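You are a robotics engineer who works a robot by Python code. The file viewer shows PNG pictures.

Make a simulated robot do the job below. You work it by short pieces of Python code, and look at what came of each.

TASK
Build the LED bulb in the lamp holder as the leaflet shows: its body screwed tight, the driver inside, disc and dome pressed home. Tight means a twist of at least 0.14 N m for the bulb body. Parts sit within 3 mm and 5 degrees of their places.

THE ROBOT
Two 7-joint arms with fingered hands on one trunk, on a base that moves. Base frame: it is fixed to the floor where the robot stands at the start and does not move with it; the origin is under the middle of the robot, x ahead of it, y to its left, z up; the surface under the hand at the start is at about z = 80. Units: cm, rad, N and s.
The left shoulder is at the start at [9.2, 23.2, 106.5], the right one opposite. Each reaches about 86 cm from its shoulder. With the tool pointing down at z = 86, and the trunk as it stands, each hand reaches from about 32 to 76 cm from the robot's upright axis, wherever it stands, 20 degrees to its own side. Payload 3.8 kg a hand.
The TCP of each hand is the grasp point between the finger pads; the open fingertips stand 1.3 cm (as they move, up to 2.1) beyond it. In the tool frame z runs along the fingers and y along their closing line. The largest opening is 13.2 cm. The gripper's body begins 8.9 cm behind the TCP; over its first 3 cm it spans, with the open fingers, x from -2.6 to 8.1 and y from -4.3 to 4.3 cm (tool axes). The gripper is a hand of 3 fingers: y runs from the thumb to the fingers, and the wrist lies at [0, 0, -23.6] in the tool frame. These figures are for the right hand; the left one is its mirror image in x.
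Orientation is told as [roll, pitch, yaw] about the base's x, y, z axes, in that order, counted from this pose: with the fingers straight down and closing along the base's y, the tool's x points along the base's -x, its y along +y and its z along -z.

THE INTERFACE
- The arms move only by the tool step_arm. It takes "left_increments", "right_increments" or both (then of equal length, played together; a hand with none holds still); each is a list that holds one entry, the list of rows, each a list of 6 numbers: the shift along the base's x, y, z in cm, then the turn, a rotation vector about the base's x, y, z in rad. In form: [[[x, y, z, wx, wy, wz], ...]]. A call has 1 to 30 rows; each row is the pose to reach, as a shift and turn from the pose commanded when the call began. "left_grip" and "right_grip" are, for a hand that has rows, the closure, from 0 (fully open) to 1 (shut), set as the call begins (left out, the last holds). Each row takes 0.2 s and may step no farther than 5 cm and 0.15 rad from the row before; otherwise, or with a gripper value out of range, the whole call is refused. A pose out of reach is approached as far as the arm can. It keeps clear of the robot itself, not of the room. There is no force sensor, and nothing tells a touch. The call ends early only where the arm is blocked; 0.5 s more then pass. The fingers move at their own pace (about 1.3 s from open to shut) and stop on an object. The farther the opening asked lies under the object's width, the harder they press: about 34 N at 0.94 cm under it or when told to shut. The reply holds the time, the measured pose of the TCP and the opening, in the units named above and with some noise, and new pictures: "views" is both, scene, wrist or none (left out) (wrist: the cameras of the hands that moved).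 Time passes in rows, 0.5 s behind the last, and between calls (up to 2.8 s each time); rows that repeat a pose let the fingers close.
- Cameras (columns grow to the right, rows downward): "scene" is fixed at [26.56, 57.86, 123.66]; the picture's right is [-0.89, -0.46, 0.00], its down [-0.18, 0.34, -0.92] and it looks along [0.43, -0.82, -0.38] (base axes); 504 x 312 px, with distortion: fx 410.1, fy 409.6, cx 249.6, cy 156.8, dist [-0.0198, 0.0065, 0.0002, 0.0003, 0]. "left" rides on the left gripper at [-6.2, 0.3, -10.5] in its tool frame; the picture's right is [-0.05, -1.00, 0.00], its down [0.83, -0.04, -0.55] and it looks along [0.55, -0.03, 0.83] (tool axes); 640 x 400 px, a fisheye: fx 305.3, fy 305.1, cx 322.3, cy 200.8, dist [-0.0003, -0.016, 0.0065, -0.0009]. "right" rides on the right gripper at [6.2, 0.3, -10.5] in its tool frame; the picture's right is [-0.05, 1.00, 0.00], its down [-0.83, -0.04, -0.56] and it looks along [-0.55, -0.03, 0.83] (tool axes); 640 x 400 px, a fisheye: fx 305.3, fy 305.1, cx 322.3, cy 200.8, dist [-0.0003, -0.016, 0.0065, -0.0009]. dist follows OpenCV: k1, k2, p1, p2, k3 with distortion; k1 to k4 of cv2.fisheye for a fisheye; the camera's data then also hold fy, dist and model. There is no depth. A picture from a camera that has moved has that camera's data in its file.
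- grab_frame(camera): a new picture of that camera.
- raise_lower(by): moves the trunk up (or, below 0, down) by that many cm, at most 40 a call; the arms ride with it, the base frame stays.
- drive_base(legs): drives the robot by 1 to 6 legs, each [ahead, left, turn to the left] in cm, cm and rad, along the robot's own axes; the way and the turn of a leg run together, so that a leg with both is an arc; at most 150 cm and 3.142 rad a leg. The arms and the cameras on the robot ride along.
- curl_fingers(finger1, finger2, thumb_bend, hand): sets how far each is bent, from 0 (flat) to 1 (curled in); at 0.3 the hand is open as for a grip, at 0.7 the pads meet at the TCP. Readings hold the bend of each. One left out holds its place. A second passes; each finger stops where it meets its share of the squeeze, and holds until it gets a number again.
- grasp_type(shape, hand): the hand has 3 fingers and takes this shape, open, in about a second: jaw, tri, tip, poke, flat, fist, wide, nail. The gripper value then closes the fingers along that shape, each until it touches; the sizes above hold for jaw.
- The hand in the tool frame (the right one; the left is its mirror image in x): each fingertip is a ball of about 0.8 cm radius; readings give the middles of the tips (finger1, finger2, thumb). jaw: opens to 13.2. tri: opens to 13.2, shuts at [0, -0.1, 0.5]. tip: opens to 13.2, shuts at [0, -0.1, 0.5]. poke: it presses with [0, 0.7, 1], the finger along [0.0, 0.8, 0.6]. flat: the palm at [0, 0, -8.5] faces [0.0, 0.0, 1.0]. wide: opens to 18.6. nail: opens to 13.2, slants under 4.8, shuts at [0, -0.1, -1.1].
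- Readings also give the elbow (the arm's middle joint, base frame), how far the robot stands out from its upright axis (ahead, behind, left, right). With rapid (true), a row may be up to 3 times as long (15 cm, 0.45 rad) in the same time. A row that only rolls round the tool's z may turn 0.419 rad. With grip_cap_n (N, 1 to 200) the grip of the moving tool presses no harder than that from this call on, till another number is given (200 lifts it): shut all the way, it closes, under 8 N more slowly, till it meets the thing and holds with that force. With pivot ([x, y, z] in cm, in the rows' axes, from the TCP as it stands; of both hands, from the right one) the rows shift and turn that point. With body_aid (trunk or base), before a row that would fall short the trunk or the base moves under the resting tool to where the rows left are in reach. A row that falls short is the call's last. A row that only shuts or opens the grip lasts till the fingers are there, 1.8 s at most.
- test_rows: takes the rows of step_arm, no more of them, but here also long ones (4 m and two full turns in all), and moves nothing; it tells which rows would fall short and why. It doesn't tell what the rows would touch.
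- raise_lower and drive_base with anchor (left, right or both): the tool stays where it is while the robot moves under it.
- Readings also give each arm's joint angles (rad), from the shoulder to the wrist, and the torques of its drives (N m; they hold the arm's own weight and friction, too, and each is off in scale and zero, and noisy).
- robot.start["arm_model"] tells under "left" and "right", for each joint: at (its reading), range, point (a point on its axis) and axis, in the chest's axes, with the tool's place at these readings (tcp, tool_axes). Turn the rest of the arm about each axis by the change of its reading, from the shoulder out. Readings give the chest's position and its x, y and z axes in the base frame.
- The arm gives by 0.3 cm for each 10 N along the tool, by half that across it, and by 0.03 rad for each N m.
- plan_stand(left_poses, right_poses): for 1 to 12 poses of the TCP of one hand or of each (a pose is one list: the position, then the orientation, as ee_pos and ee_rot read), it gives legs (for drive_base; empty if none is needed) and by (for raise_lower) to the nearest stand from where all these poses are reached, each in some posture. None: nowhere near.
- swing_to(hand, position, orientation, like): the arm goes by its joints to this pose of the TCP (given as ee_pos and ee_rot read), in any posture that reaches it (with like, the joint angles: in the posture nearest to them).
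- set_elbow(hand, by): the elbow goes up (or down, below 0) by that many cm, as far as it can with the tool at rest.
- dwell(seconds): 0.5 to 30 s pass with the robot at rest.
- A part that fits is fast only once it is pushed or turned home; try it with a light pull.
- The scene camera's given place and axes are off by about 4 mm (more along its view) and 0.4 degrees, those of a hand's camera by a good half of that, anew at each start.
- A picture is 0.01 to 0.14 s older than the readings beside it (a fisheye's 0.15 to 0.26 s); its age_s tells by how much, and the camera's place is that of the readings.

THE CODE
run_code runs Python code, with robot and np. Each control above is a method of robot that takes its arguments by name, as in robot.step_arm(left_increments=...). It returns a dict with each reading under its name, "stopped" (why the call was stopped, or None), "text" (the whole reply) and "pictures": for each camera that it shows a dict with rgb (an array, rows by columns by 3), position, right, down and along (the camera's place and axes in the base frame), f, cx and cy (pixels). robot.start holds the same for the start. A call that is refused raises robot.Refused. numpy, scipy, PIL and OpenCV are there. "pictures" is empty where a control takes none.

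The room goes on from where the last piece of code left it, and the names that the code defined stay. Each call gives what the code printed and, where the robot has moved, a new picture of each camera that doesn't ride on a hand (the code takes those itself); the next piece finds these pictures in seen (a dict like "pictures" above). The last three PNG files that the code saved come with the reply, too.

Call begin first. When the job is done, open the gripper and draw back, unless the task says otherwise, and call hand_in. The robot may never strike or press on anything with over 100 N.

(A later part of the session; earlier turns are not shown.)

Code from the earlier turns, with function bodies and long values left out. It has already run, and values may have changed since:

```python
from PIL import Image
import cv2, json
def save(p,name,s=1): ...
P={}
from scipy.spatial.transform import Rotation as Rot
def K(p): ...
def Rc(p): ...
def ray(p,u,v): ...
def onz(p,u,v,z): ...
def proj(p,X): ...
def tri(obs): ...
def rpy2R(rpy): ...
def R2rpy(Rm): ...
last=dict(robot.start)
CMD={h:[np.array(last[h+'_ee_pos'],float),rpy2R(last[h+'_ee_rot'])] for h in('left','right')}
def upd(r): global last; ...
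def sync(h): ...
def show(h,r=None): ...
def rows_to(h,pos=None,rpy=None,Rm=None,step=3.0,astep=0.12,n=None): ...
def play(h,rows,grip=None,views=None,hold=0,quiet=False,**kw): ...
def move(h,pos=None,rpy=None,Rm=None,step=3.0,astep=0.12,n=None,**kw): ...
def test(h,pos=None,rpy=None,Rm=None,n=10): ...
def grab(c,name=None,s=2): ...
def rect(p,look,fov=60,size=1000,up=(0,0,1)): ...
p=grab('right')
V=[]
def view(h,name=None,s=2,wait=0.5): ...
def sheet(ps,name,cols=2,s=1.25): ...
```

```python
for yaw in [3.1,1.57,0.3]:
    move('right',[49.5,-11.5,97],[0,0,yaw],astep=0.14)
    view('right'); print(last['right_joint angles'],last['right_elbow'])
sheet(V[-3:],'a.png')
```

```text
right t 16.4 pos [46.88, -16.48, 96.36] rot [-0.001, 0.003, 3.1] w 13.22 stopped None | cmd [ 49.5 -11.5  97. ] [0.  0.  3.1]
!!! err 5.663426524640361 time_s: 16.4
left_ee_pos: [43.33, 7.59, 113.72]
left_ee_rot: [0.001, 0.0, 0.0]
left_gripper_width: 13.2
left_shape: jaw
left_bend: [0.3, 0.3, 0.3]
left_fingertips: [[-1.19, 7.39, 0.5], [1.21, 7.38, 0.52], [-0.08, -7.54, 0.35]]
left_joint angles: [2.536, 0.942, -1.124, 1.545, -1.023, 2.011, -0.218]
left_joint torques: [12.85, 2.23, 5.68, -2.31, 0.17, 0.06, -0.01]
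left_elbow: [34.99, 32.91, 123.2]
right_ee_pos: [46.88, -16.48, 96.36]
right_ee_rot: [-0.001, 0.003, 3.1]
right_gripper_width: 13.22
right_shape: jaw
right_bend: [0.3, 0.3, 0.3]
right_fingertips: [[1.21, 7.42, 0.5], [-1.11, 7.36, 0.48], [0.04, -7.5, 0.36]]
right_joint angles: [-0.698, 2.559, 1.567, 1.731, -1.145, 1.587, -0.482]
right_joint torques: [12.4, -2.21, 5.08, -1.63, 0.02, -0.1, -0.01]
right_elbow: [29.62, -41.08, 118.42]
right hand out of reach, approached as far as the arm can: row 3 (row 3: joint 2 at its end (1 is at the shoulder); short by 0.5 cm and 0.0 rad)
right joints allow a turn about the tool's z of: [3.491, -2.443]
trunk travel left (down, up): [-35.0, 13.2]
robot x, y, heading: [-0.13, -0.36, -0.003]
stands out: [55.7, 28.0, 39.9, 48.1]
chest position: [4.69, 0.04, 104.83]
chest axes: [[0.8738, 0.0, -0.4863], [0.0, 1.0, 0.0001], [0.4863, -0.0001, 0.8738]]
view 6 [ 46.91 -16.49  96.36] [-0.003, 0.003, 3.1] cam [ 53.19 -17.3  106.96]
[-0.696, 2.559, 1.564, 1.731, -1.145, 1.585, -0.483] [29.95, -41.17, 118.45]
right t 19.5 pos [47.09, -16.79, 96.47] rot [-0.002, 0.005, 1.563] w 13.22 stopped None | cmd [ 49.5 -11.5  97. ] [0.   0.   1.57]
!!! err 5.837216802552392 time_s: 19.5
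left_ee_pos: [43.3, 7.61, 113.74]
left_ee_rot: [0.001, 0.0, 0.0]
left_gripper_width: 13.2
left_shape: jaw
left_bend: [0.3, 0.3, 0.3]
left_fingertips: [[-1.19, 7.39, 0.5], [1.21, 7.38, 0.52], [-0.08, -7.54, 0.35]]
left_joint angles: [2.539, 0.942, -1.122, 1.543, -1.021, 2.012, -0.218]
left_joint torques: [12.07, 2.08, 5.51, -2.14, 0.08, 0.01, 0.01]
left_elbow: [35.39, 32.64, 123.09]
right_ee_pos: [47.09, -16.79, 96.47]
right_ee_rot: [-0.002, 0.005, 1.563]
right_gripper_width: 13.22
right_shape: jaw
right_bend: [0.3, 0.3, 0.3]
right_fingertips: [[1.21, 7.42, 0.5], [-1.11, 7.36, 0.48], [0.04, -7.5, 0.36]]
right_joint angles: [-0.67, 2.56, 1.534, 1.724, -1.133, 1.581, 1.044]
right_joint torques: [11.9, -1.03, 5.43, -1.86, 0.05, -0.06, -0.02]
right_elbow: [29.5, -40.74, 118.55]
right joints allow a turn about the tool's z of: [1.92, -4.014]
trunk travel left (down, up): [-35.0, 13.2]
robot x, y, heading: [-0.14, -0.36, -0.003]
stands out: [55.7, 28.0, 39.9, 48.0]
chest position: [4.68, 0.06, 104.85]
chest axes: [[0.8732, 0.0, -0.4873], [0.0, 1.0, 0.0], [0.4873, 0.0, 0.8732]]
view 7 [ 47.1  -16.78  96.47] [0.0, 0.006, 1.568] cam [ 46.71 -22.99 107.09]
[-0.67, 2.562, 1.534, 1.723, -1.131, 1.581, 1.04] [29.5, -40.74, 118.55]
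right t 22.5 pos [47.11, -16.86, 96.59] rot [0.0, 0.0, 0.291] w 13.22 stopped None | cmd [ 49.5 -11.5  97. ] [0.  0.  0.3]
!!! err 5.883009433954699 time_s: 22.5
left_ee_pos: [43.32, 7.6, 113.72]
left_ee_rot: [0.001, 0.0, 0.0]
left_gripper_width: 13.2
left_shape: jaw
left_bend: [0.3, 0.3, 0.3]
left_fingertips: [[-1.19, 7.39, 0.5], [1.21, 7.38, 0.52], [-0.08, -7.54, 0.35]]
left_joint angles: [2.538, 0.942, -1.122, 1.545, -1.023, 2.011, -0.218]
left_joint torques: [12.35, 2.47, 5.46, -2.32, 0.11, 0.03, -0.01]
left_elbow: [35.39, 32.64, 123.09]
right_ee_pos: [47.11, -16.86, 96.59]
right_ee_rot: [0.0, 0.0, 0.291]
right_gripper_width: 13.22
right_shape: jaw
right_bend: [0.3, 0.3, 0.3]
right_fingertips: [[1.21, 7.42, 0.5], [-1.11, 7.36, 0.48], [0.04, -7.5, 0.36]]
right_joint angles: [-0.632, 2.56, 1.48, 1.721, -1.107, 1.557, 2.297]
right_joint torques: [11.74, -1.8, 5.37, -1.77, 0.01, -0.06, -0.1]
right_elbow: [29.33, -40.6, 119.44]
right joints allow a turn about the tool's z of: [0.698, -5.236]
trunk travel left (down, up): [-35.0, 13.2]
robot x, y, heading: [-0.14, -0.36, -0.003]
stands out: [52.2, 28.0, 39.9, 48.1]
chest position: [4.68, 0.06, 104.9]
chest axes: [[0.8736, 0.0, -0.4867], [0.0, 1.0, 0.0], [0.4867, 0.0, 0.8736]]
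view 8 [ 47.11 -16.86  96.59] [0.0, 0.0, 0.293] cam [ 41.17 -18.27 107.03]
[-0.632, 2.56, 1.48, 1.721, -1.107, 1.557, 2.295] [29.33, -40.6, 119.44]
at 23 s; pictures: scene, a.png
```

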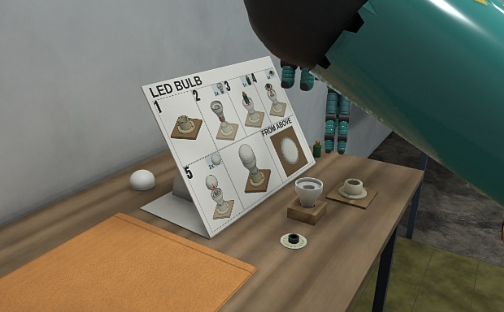

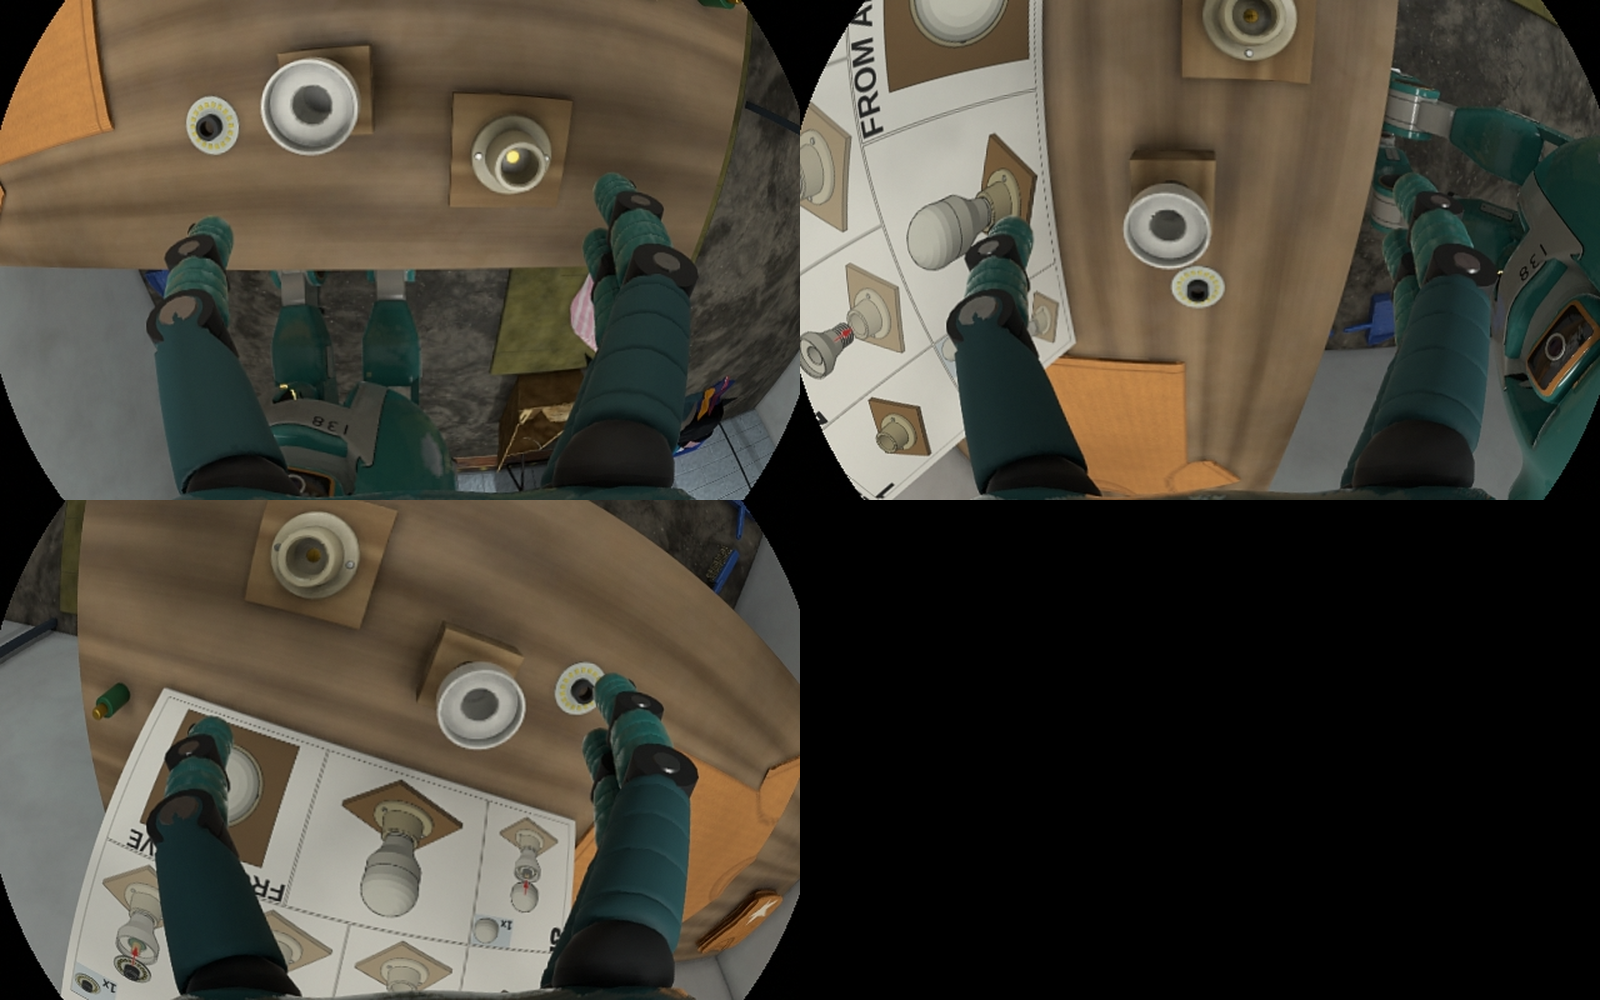

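```python
sync('right')
def play(h,rows,grip=None,views=None,hold=0,quiet=False,**kw):
    rows=[list(map(float,r)) for r in rows]; rows=rows+[rows[-1]]*hold
    a={h+'_increments':[rows]}
    if grip is not None: a[h+'_grip']=grip
    if views: a['views']=views
    r=upd(robot.step_arm(**a,**kw))
    p0,Rr=CMD[h]; e=np.array(rows[-1])
    CMD[h]=[p0+e[:3],Rot.from_rotvec(e[3:]).as_matrix()@Rr]
    if not quiet: show(h)
    err=np.linalg.norm(np.array(r[h+'_ee_pos'])-CMD[h][0])
    odd=[l for l in r['text'].split('\n') if 'out of reach' in l or 'block' in l or 'short' in l or 'back' in l]
    if r['stopped'] or err>1.5 or odd:
        print('!!! err',err,r['stopped'],odd)
        sync(h)
        raise RuntimeError('move fell short')
    return r
# features
mask=np.ones((400,640),np.uint8)*255
cv2.fillPoly(mask,[np.array([[110,400],[112,255],[128,195],[160,165],[195,175],[192,260],[245,400]])],0)
cv2.fillPoly(mask,[np.array([[425,400],[465,270],[460,185],[472,135],[505,132],[540,165],[565,220],[550,400]])],0)
mask[385:]=0
yy,xx=np.mgrid[:400,:640]; mask[np.hypot(xx-322,yy-200)>325]=0
sift=cv2.SIFT_create(nfeatures=3000,contrastThreshold=0.015)
def feats(p):
    g=cv2.cvtColor(p['rgb'],cv2.COLOR_RGB2GRAY); g=cv2.resize(g,None,fx=2,fy=2,interpolation=cv2.INTER_CUBIC)
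    kp,de=sift.detectAndCompute(g,cv2.resize(mask,None,fx=2,fy=2,interpolation=cv2.INTER_NEAREST))
    uv=np.array([k.pt for k in kp]); uv=(uv-0.25+0.5)/2-0.5
    return uv,de,np.array([k.size/2 for k in kp])
def rays(p,uv):
    x=(uv[:,0]-p['cx'])/p['f']; y=(uv[:,1]-p['cy'])/p['fy']; td=np.hypot(x,y); k=p['dist']; t=td.copy()
    for i in range(20): t=td/(1+k[0]*t**2+k[1]*t**4+k[2]*t**6+k[3]*t**8)
    s=np.sin(t)/np.maximum(td,1e-9)
    return np.stack([s*x,s*y,np.cos(t)],1)
VV=V[:9]+[P['right'],P['r1'],P['r2']]
F=[feats(p) for p in VV]
bf=cv2.BFMatcher()
M=[]
for i in range(len(VV)):
    for j in range(i+1,len(VV)):
        ms=[m for m,n in bf.knnMatch(F[i][1],F[j][1],k=2) if m.distance<0.7*n.distance and F[i][2][m.queryIdx]<8]
        if not ms: continue
        a=rays(VV[i],F[i][0][[m.queryIdx for m in ms]]); b=rays(VV[j],F[j][0][[m.trainIdx for m in ms]])
        A=a@Rc(VV[i]).T; B=b@Rc(VV[j]).T; t=VV[j]['position']-VV[i]['position']
        n=np.cross(A,t); n/=np.linalg.norm(n,axis=1)[:,None]
        e=np.abs((n*B).sum(1)); ok=e<0.03
        if ok.sum()>5: M.append((i,j,a[ok],b[ok]))
print([(i,j,len(a)) for i,j,a,b in M])
```

```text
[(0, 1, 209), (0, 2, 43), (0, 3, 69), (0, 4, 19), (0, 5, 14), (0, 6, 13), (0, 7, 58), (0, 8, 82), (0, 9, 171), (0, 10, 155), (0, 11, 96), (1, 2, 48), (1, 3, 49), (1, 4, 21), (1, 5, 28), (1, 6, 19), (1, 7, 44), (1, 8, 52), (1, 9, 126), (1, 10, 107), (1, 11, 108), (2, 3, 65), (2, 4, 64), (2, 5, 12), (2, 6, 12), (2, 7, 52), (2, 8, 142), (2, 9, 46), (2, 10, 71), (2, 11, 82), (3, 4, 48), (3, 5, 52), (3, 6, 23), (3, 7, 244), (3, 8, 43), (3, 9, 34), (3, 10, 57), (3, 11, 61), (4, 5, 81), (4, 6, 29), (4, 7, 79), (4, 8, 53), (4, 9, 13), (4, 11, 63), (5, 6, 390), (5, 7, 39), (5, 8, 7), (5, 9, 36), (6, 7, 17), (6, 8, 11), (6, 9, 26), (6, 10, 8),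 (6, 11, 7), (7, 8, 49), (7, 9, 33), (7, 10, 42), (7, 11, 61), (8, 9, 53), (8, 10, 113), (8, 11, 80), (9, 10, 146), (9, 11, 94), (10, 11, 206)]
at 23 s; pictures: none, as the robot has not moved
```

```python
from scipy.optimize import least_squares
def applyd(p,d,e=None):
    q=dict(p); Rm=Rc(p); pos=np.array(p['position'])+Rm@d[:3]; Rm=Rm@Rot.from_rotvec(d[3:6]).as_matrix()
    if e is not None:
        pos=pos+e[:3]; Rm=Rot.from_rotvec(e[3:]).as_matrix()@Rm
    q['position']=pos; q['right'],q['down'],q['along']=Rm.T
    return q
def resid(x):
    d=x[:6]; E=x[6:].reshape(-1,6)
    C=[applyd(p,d,E[i]) for i,p in enumerate(VV)]
    out=[]
    for i,j,a,b in M:
        A=a@Rc(C[i]).T; B=b@Rc(C[j]).T; t=C[j]['position']-C[i]['position']; t=t/np.linalg.norm(t)
        na=np.cross(A,t); nb=np.cross(B,t)
        e=(na*B).sum(1)/np.sqrt((na**2).sum(1)+(nb**2).sum(1))*305/0.4
        out.append(np.sign(e)*np.sqrt(2*np.log1p(e**2/2)))
    out.append(d[:3]/0.25); out.append(d[3:]/0.005)
    out.append((E[:,:3]/0.04).ravel()); out.append((E[:,3:]/0.002).ravel())
    return np.concatenate(out)
x0=np.zeros(6+6*len(VV))
sol=least_squares(resid,x0,x_scale=np.tile([.1,.1,.1,.003,.003,.003],1+len(VV)),max_nfev=40)
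print(sol.cost,len(sol.fun),np.median(np.abs(sol.fun)))
print('d',sol.x[:6].round(4)); print(sol.x[6:].reshape(-1,6).round(4))
cov=np.linalg.inv(sol.jac.T@sol.jac); print(np.sqrt(np.diag(cov))[:6].round(4))
DR=sol.x[:6].copy()
CV=[applyd(p,DR,sol.x[6:].reshape(-1,6)[i]) for i,p in enumerate(VV)]
```

```text
2170.0141486744333 4453 0.38591604774953653
d [-0.173  0.13  -0.62   0.002 -0.003 -0.006]
[[-0.038  0.01   0.035  0.001  0.    -0.001]
 [ 0.038 -0.106 -0.07   0.001 -0.002 -0.001]
 [-0.028 -0.018 -0.     0.002 -0.004  0.002]
 [-0.021  0.09   0.002  0.001 -0.002  0.   ]
 [ 0.03  -0.072  0.011  0.    -0.     0.001]
 [ 0.003 -0.002 -0.082 -0.001 -0.003  0.001]
 [ 0.003  0.034  0.002 -0.002 -0.     0.001]
 [ 0.008 -0.002 -0.045  0.002  0.001 -0.002]
 [-0.014 -0.063  0.054  0.001 -0.001 -0.002]
 [ 0.066  0.054  0.042 -0.    -0.003  0.001]
 [-0.036  0.038  0.012 -0.005  0.009 -0.001]
 [-0.011  0.038  0.04   0.003  0.001  0.   ]]
[0.019 0.054 0.067 0.001 0.001 0.002]
at 23 s; pictures: none, as the robot has not moved
```

```python
def crop(p,c,half=40,s=6,curves=(),pts=()):
    u,v=c; u0=int(round(u-half)); v0=int(round(v-half))
    Mx=np.array([[s,0,-u0*s+(s-1)/2],[0,s,-v0*s+(s-1)/2]],float)
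    im=cv2.warpAffine(p['rgb'],Mx,(2*half*s,2*half*s),flags=cv2.INTER_CUBIC)
    cols=[(255,0,0),(0,255,0),(0,120,255),(255,255,0),(255,0,255),(0,255,255)]
    for k,cu in enumerate(curves):
        for q in cu:
            w=Mx@np.r_[q,1]; cv2.circle(im,(int(round(w[0])),int(round(w[1]))),1,cols[k%6],-1)
    for q in pts:
        w=Mx@np.r_[q,1]; cv2.drawMarker(im,(int(round(w[0])),int(round(w[1]))),(255,0,0),cv2.MARKER_CROSS,8,1)
    return im
def circ(c,r,n=60,Rm=np.eye(3)):
    a=np.linspace(0,2*np.pi,n,endpoint=False)
    return np.array(c)+r*np.stack([np.cos(a),np.sin(a),0*a],1)@Rm.T
def tile(ims,name,cols=3):
    ims=list(ims)
    while len(ims)%cols: ims.append(ims[0]*0)
    Image.fromarray(np.vstack([np.hstack(ims[i:i+cols]) for i in range(0,len(ims),cols)])).save(name)
def ball(p,c,r):
    z=np.array(c)-p['position']; z/=np.linalg.norm(z); x=np.cross(z,[0.3,0.1,1]); x/=np.linalg.norm(x)
    return proj(p,circ(c,r,40,np.array([x,np.cross(z,x),z]).T))
p=V[1]; q=applyd(p,DR); ims=[]
for t in last['right_fingertips']:
    c=p['ee']+p['eeR']@np.array(t)
    ims.append(crop(p,proj(q,c)[0],40,6,[ball(p,c,.8),ball(q,c,.8)]))
tile(ims,'a.png')
tile([crop(CV[i],proj(CV[i],[44,-23.7,82])[0],55,5) for i in [1,2,3,4,5,6]],'b.png')
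tile([crop(CV[i],proj(CV[i],[49.7,-11.5,86])[0],55,5) for i in [0,2,3,6,7,8]],'c.png')
```

```text
at 23 s; pictures: a.png, b.png, c.png
```

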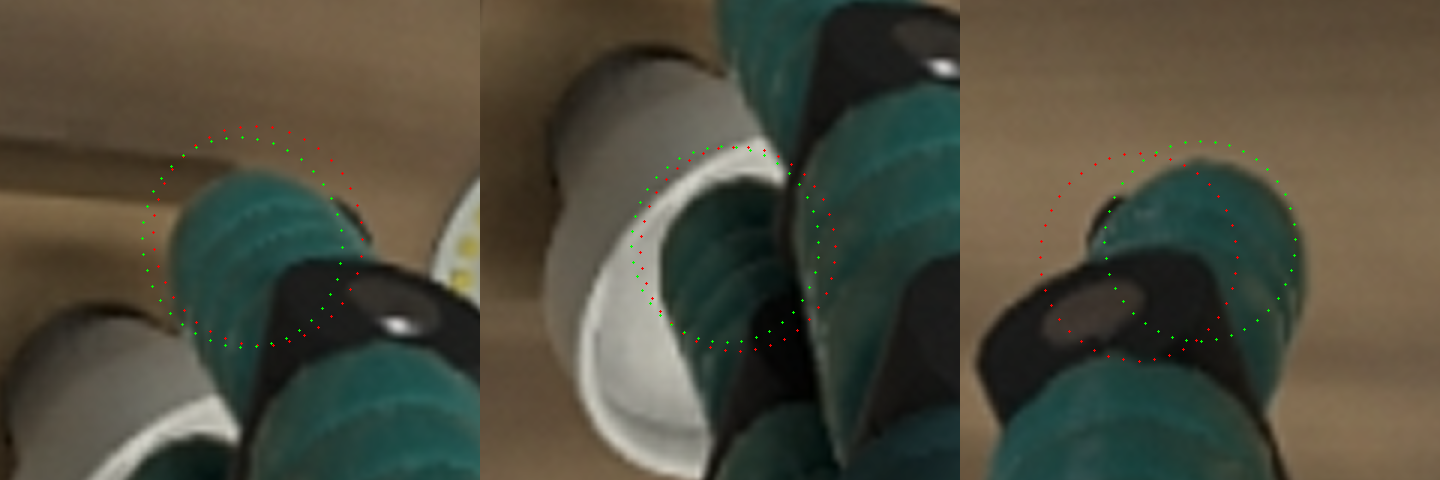

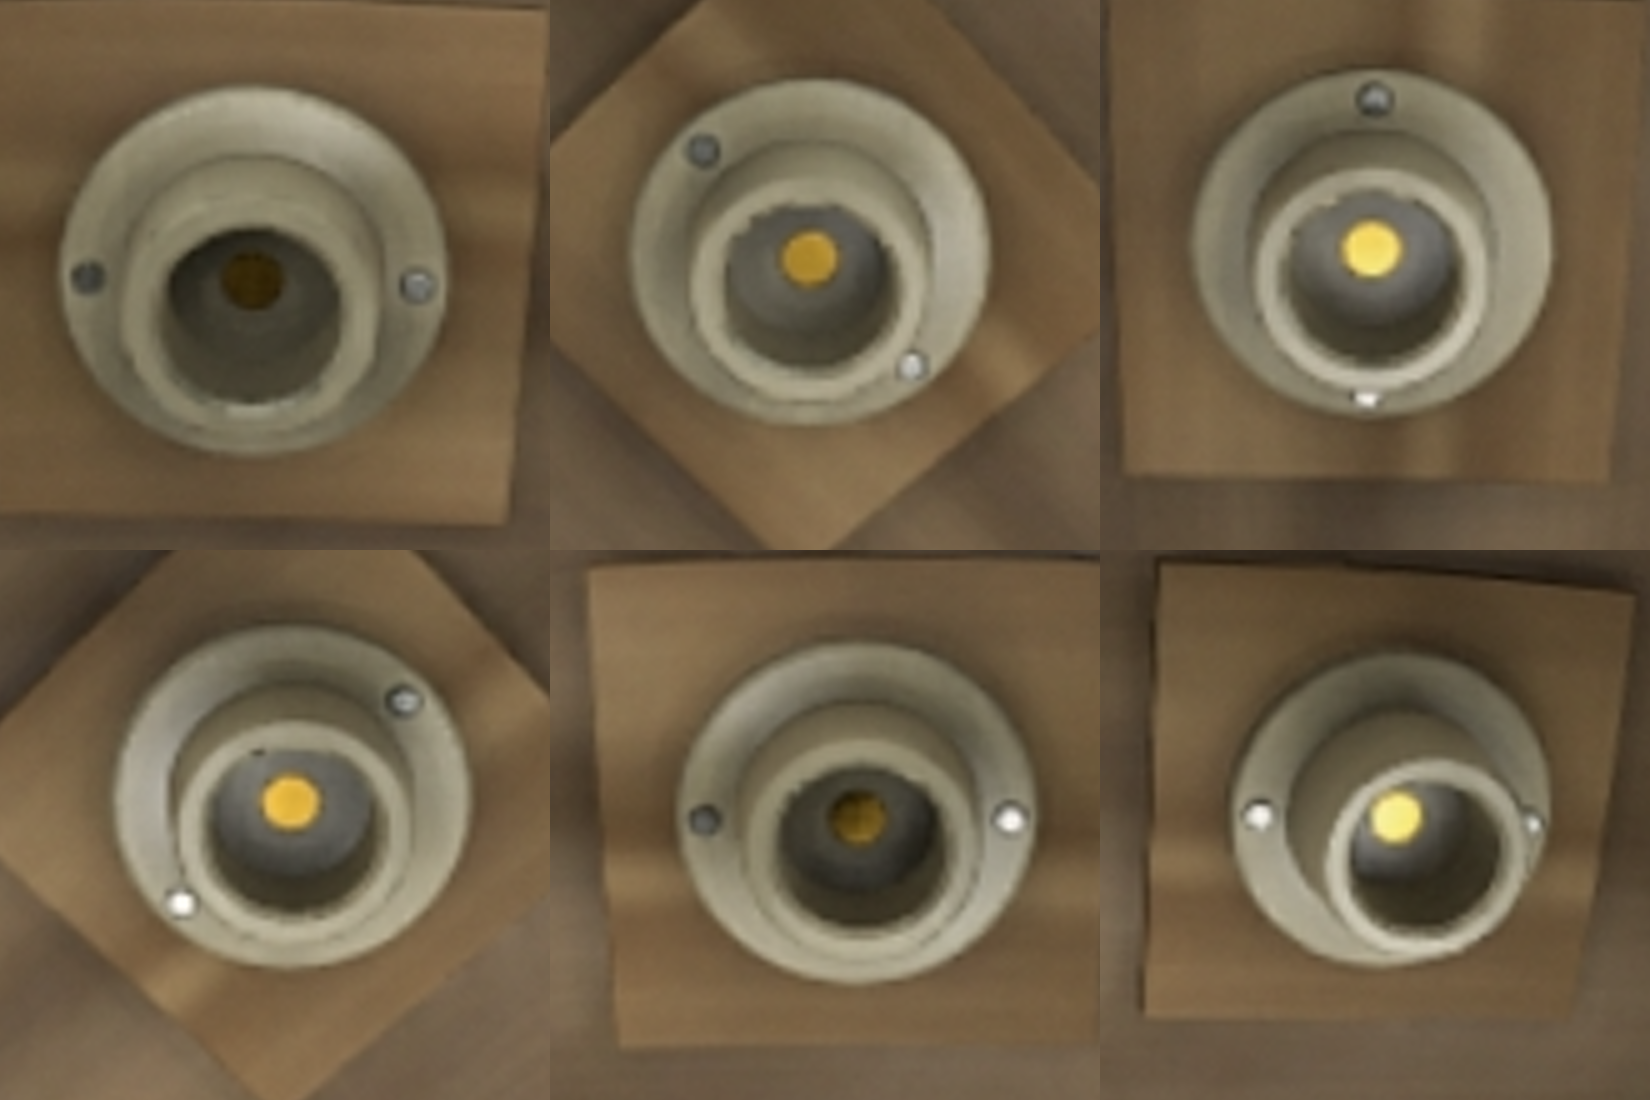

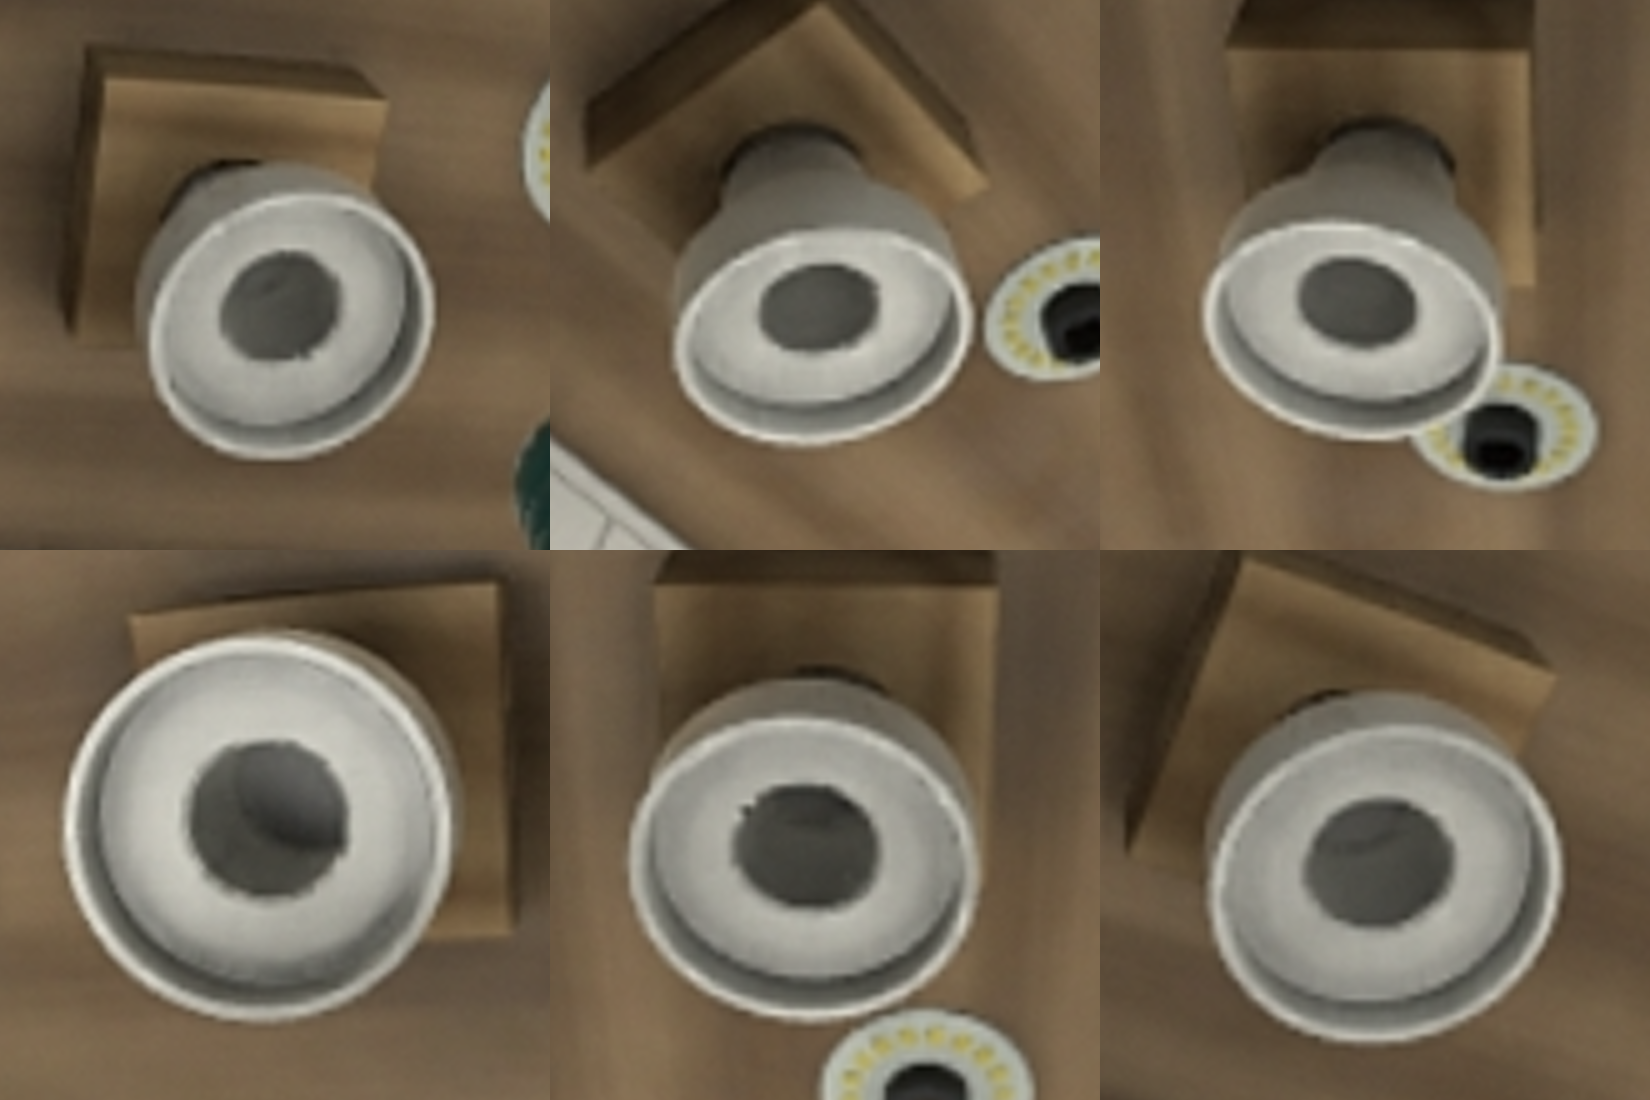

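```python
from scipy.ndimage import map_coordinates, gaussian_filter
def gray(p):
    if '_g' not in p: p['_g']=gaussian_filter(p['rgb'].astype(float),(0.6,0.6,0))
    return p['_g']
def edges(p,c,r,sign,w=4,n=72,Rm=np.eye(3),ch=None,thr=4,usemask=True,arc=None):
    g=gray(p); g=g.mean(2) if ch is None else g@np.array(ch,float)
    X=circ(c,r,n,Rm); a=proj(p,X); b=proj(p,circ(c,r*1.02,n,Rm))
    t=np.roll(a,-1,0)-np.roll(a,1,0); nr=np.stack([t[:,1],-t[:,0]],1); nr/=np.linalg.norm(nr,axis=1)[:,None]
    nr*=np.sign(((b-a)*nr).sum(1))[:,None]
    s=np.arange(-w,w+.01,.1); out=[]
    H,W=g.shape
    for k in range(n):
        if arc is not None and not arc(X[k]): continue
        u,v=a[k]
        if not(3<u<W-4 and 3<v<H-4): continue
        if usemask and p['model']=='fisheye' and not (mask if p.get('hand','right')=='right' else mask[:,::-1])[int(v),int(u)]: continue
        pts=a[k]+s[:,None]*nr[k]
        f=map_coordinates(g,[pts[:,1],pts[:,0]],order=3,prefilter=True) if 0 else cv2.remap(g.astype(np.float32),pts[:,0].astype(np.float32)[None],pts[:,1].astype(np.float32)[None],cv2.INTER_CUBIC)[0]
        d=gaussian_filter(f.astype(float),4,order=1)*10
        d=d*sign if sign else np.abs(d)
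        i=np.argmax(d)
        if d[i]>thr and 2<i<len(s)-3: out.append(pts[i])
    return np.array(out).reshape(-1,2)
def wrays(p,uv):
    if p['model']=='fisheye': return rays(p,uv)@Rc(p).T
    return np.array([ray(p,*q) for q in uv])
def fitcirc(ps,c,r,sign,ws=(5,3,2),fixz=False,fixr=False,tilt=False,verbose=True,**kw):
    x=np.r_[c,r,0,0].astype(float); free=[0,1]+([] if fixz else [2])+([] if fixr else [3])+([4,5] if tilt else [])
    for w in ws:
        Rm=Rot.from_rotvec([x[4],x[5],0]).as_matrix()
        E=[(p,edges(p,x[:3],x[3],sign,w,Rm=Rm,**kw)) for p in ps]; E=[(p,wrays(p,e)) for p,e in E if len(e)>3]
        def res(y):
            z=x.copy(); z[free]=y; nn=Rot.from_rotvec([z[4],z[5],0]).as_matrix()[:,2]; o=[]
            for p,D in E:
                X=p['position']+D*(((z[:3]-p['position'])@nn)/(D@nn))[:,None]
                o.append(np.linalg.norm(X-z[:3],axis=1)-z[3])
            return np.concatenate(o)
        s=least_squares(res,x[free],loss='cauchy',f_scale=0.04); x[free]=s.x
    if verbose: print('c',x[:3].round(3),'r',x[3].round(3),'tilt',x[4:].round(3),'n',len(s.fun),'mad',np.median(np.abs(s.fun)).round(3))
    return x
def overlay(ps,cs,name,half=55,s=5,cols=3):
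    ims=[]
    for p in ps:
        ims.append(crop(p,proj(p,cs[0][:3])[0],half,s,[proj(p,circ(c[:3],c[3],48,Rot.from_rotvec([c[4],c[5],0]).as_matrix() if len(c)>4 else np.eye(3))) for c in cs]))
    tile(ims,name,cols)
def cpix(p,X,half,s,u,v): # pixel in crop -> pixel
    c=proj(p,X)[0]; u0=int(round(c[0]-half)); v0=int(round(c[1]-half))
    return p,u0+((u%(2*half*s))-(s-1)/2)/s,v0+((v%(2*half*s))-(s-1)/2)/s
I=[1,2,3,4,5,6]
print('contact',tri([cpix(CV[i],[44,-23.7,82],55,5,*uv) for i,uv in zip(I,[(252,281),(809,259),(1371,249),(291,803),(859,817),(1396,818)])]))
print('top',tri([cpix(CV[i],[44,-23.7,82],55,5,*uv) for i,uv in zip(I,[(254,315),(809,291),(1372,281),(292,834),(860,851),(1428,856)])]))
I2=[0,2,3,6,7,8]
print('rim',tri([cpix(CV[i],[49.7,-11.5,86],55,5,*uv) for i,uv in zip(I2,[(291,326),(823,337),(1352,330),(258,828),(803,870),(1386,884)])]))
print('bore',tri([cpix(CV[i],[49.7,-11.5,86],55,5,*uv) for i,uv in zip(I2,[(281,306),(818,307),(1357,302),(267,818),(806,847),(1379,863)])]))
```

```text
contact (array([ 44.06, -24.13,  81.73]), array([0.03, 0.02, 0.01, 0.02, 0.09, 0.04]))
top (array([ 44.05, -24.09,  83.78]), array([0.07, 0.02, 0.02, 0.  , 0.08, 0.05]))
rim (array([ 49.94, -11.6 ,  87.51]), array([0.03, 0.01, 0.01, 0.06, 0.03, 0.03]))
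bore (array([ 49.96, -11.56,  86.71]), array([0.01, 0.02, 0.02, 0.03, 0.01, 0.03]))
at 23 s; pictures: none, as the robot has not moved
```

```python
hv=[CV[i] for i in range(9)]
fl=fitcirc(hv,[44.05,-24.1,81.2],3.15,-1)
hb=fitcirc(hv,[44.05,-24.1,83.8],1.35,1,ws=(3,2,2))
rim=fitcirc([CV[i] for i in I2+[5]],[49.94,-11.6,87.5],2.75,-1,ws=(3,2,2),tilt=True)
bore=fitcirc([CV[i] for i in I2+[5]],[49.94,-11.6,86.7],1.15,1,ws=(3,2,2))
overlay([CV[i] for i in I],[fl,hb],'a.png')
overlay([CV[i] for i in I2],[rim,bore],'b.png')
tile([crop(CV[i],proj(CV[i],[48.7,-0.7,81])[0],30,8) for i in [1,2,6,7,8,10]]+[crop(CV[i],proj(CV[i],[58,-41.5,82.5])[0],30,8) for i in [2,8,9,10,11]],'c.png',4)
```

```text
c [ 44.052 -24.111  81.578] r 3.038 tilt [0. 0.] n 616 mad 0.019
c [ 44.042 -24.109  83.673] r 1.386 tilt [0. 0.] n 624 mad 0.043
c [ 49.943 -11.592  87.7  ] r 2.69 tilt [ 0.004 -0.006] n 504 mad 0.018
c [ 49.949 -11.595  86.793] r 1.136 tilt [0. 0.] n 504 mad 0.024
at 23 s; pictures: a.png, b.png, c.png
```

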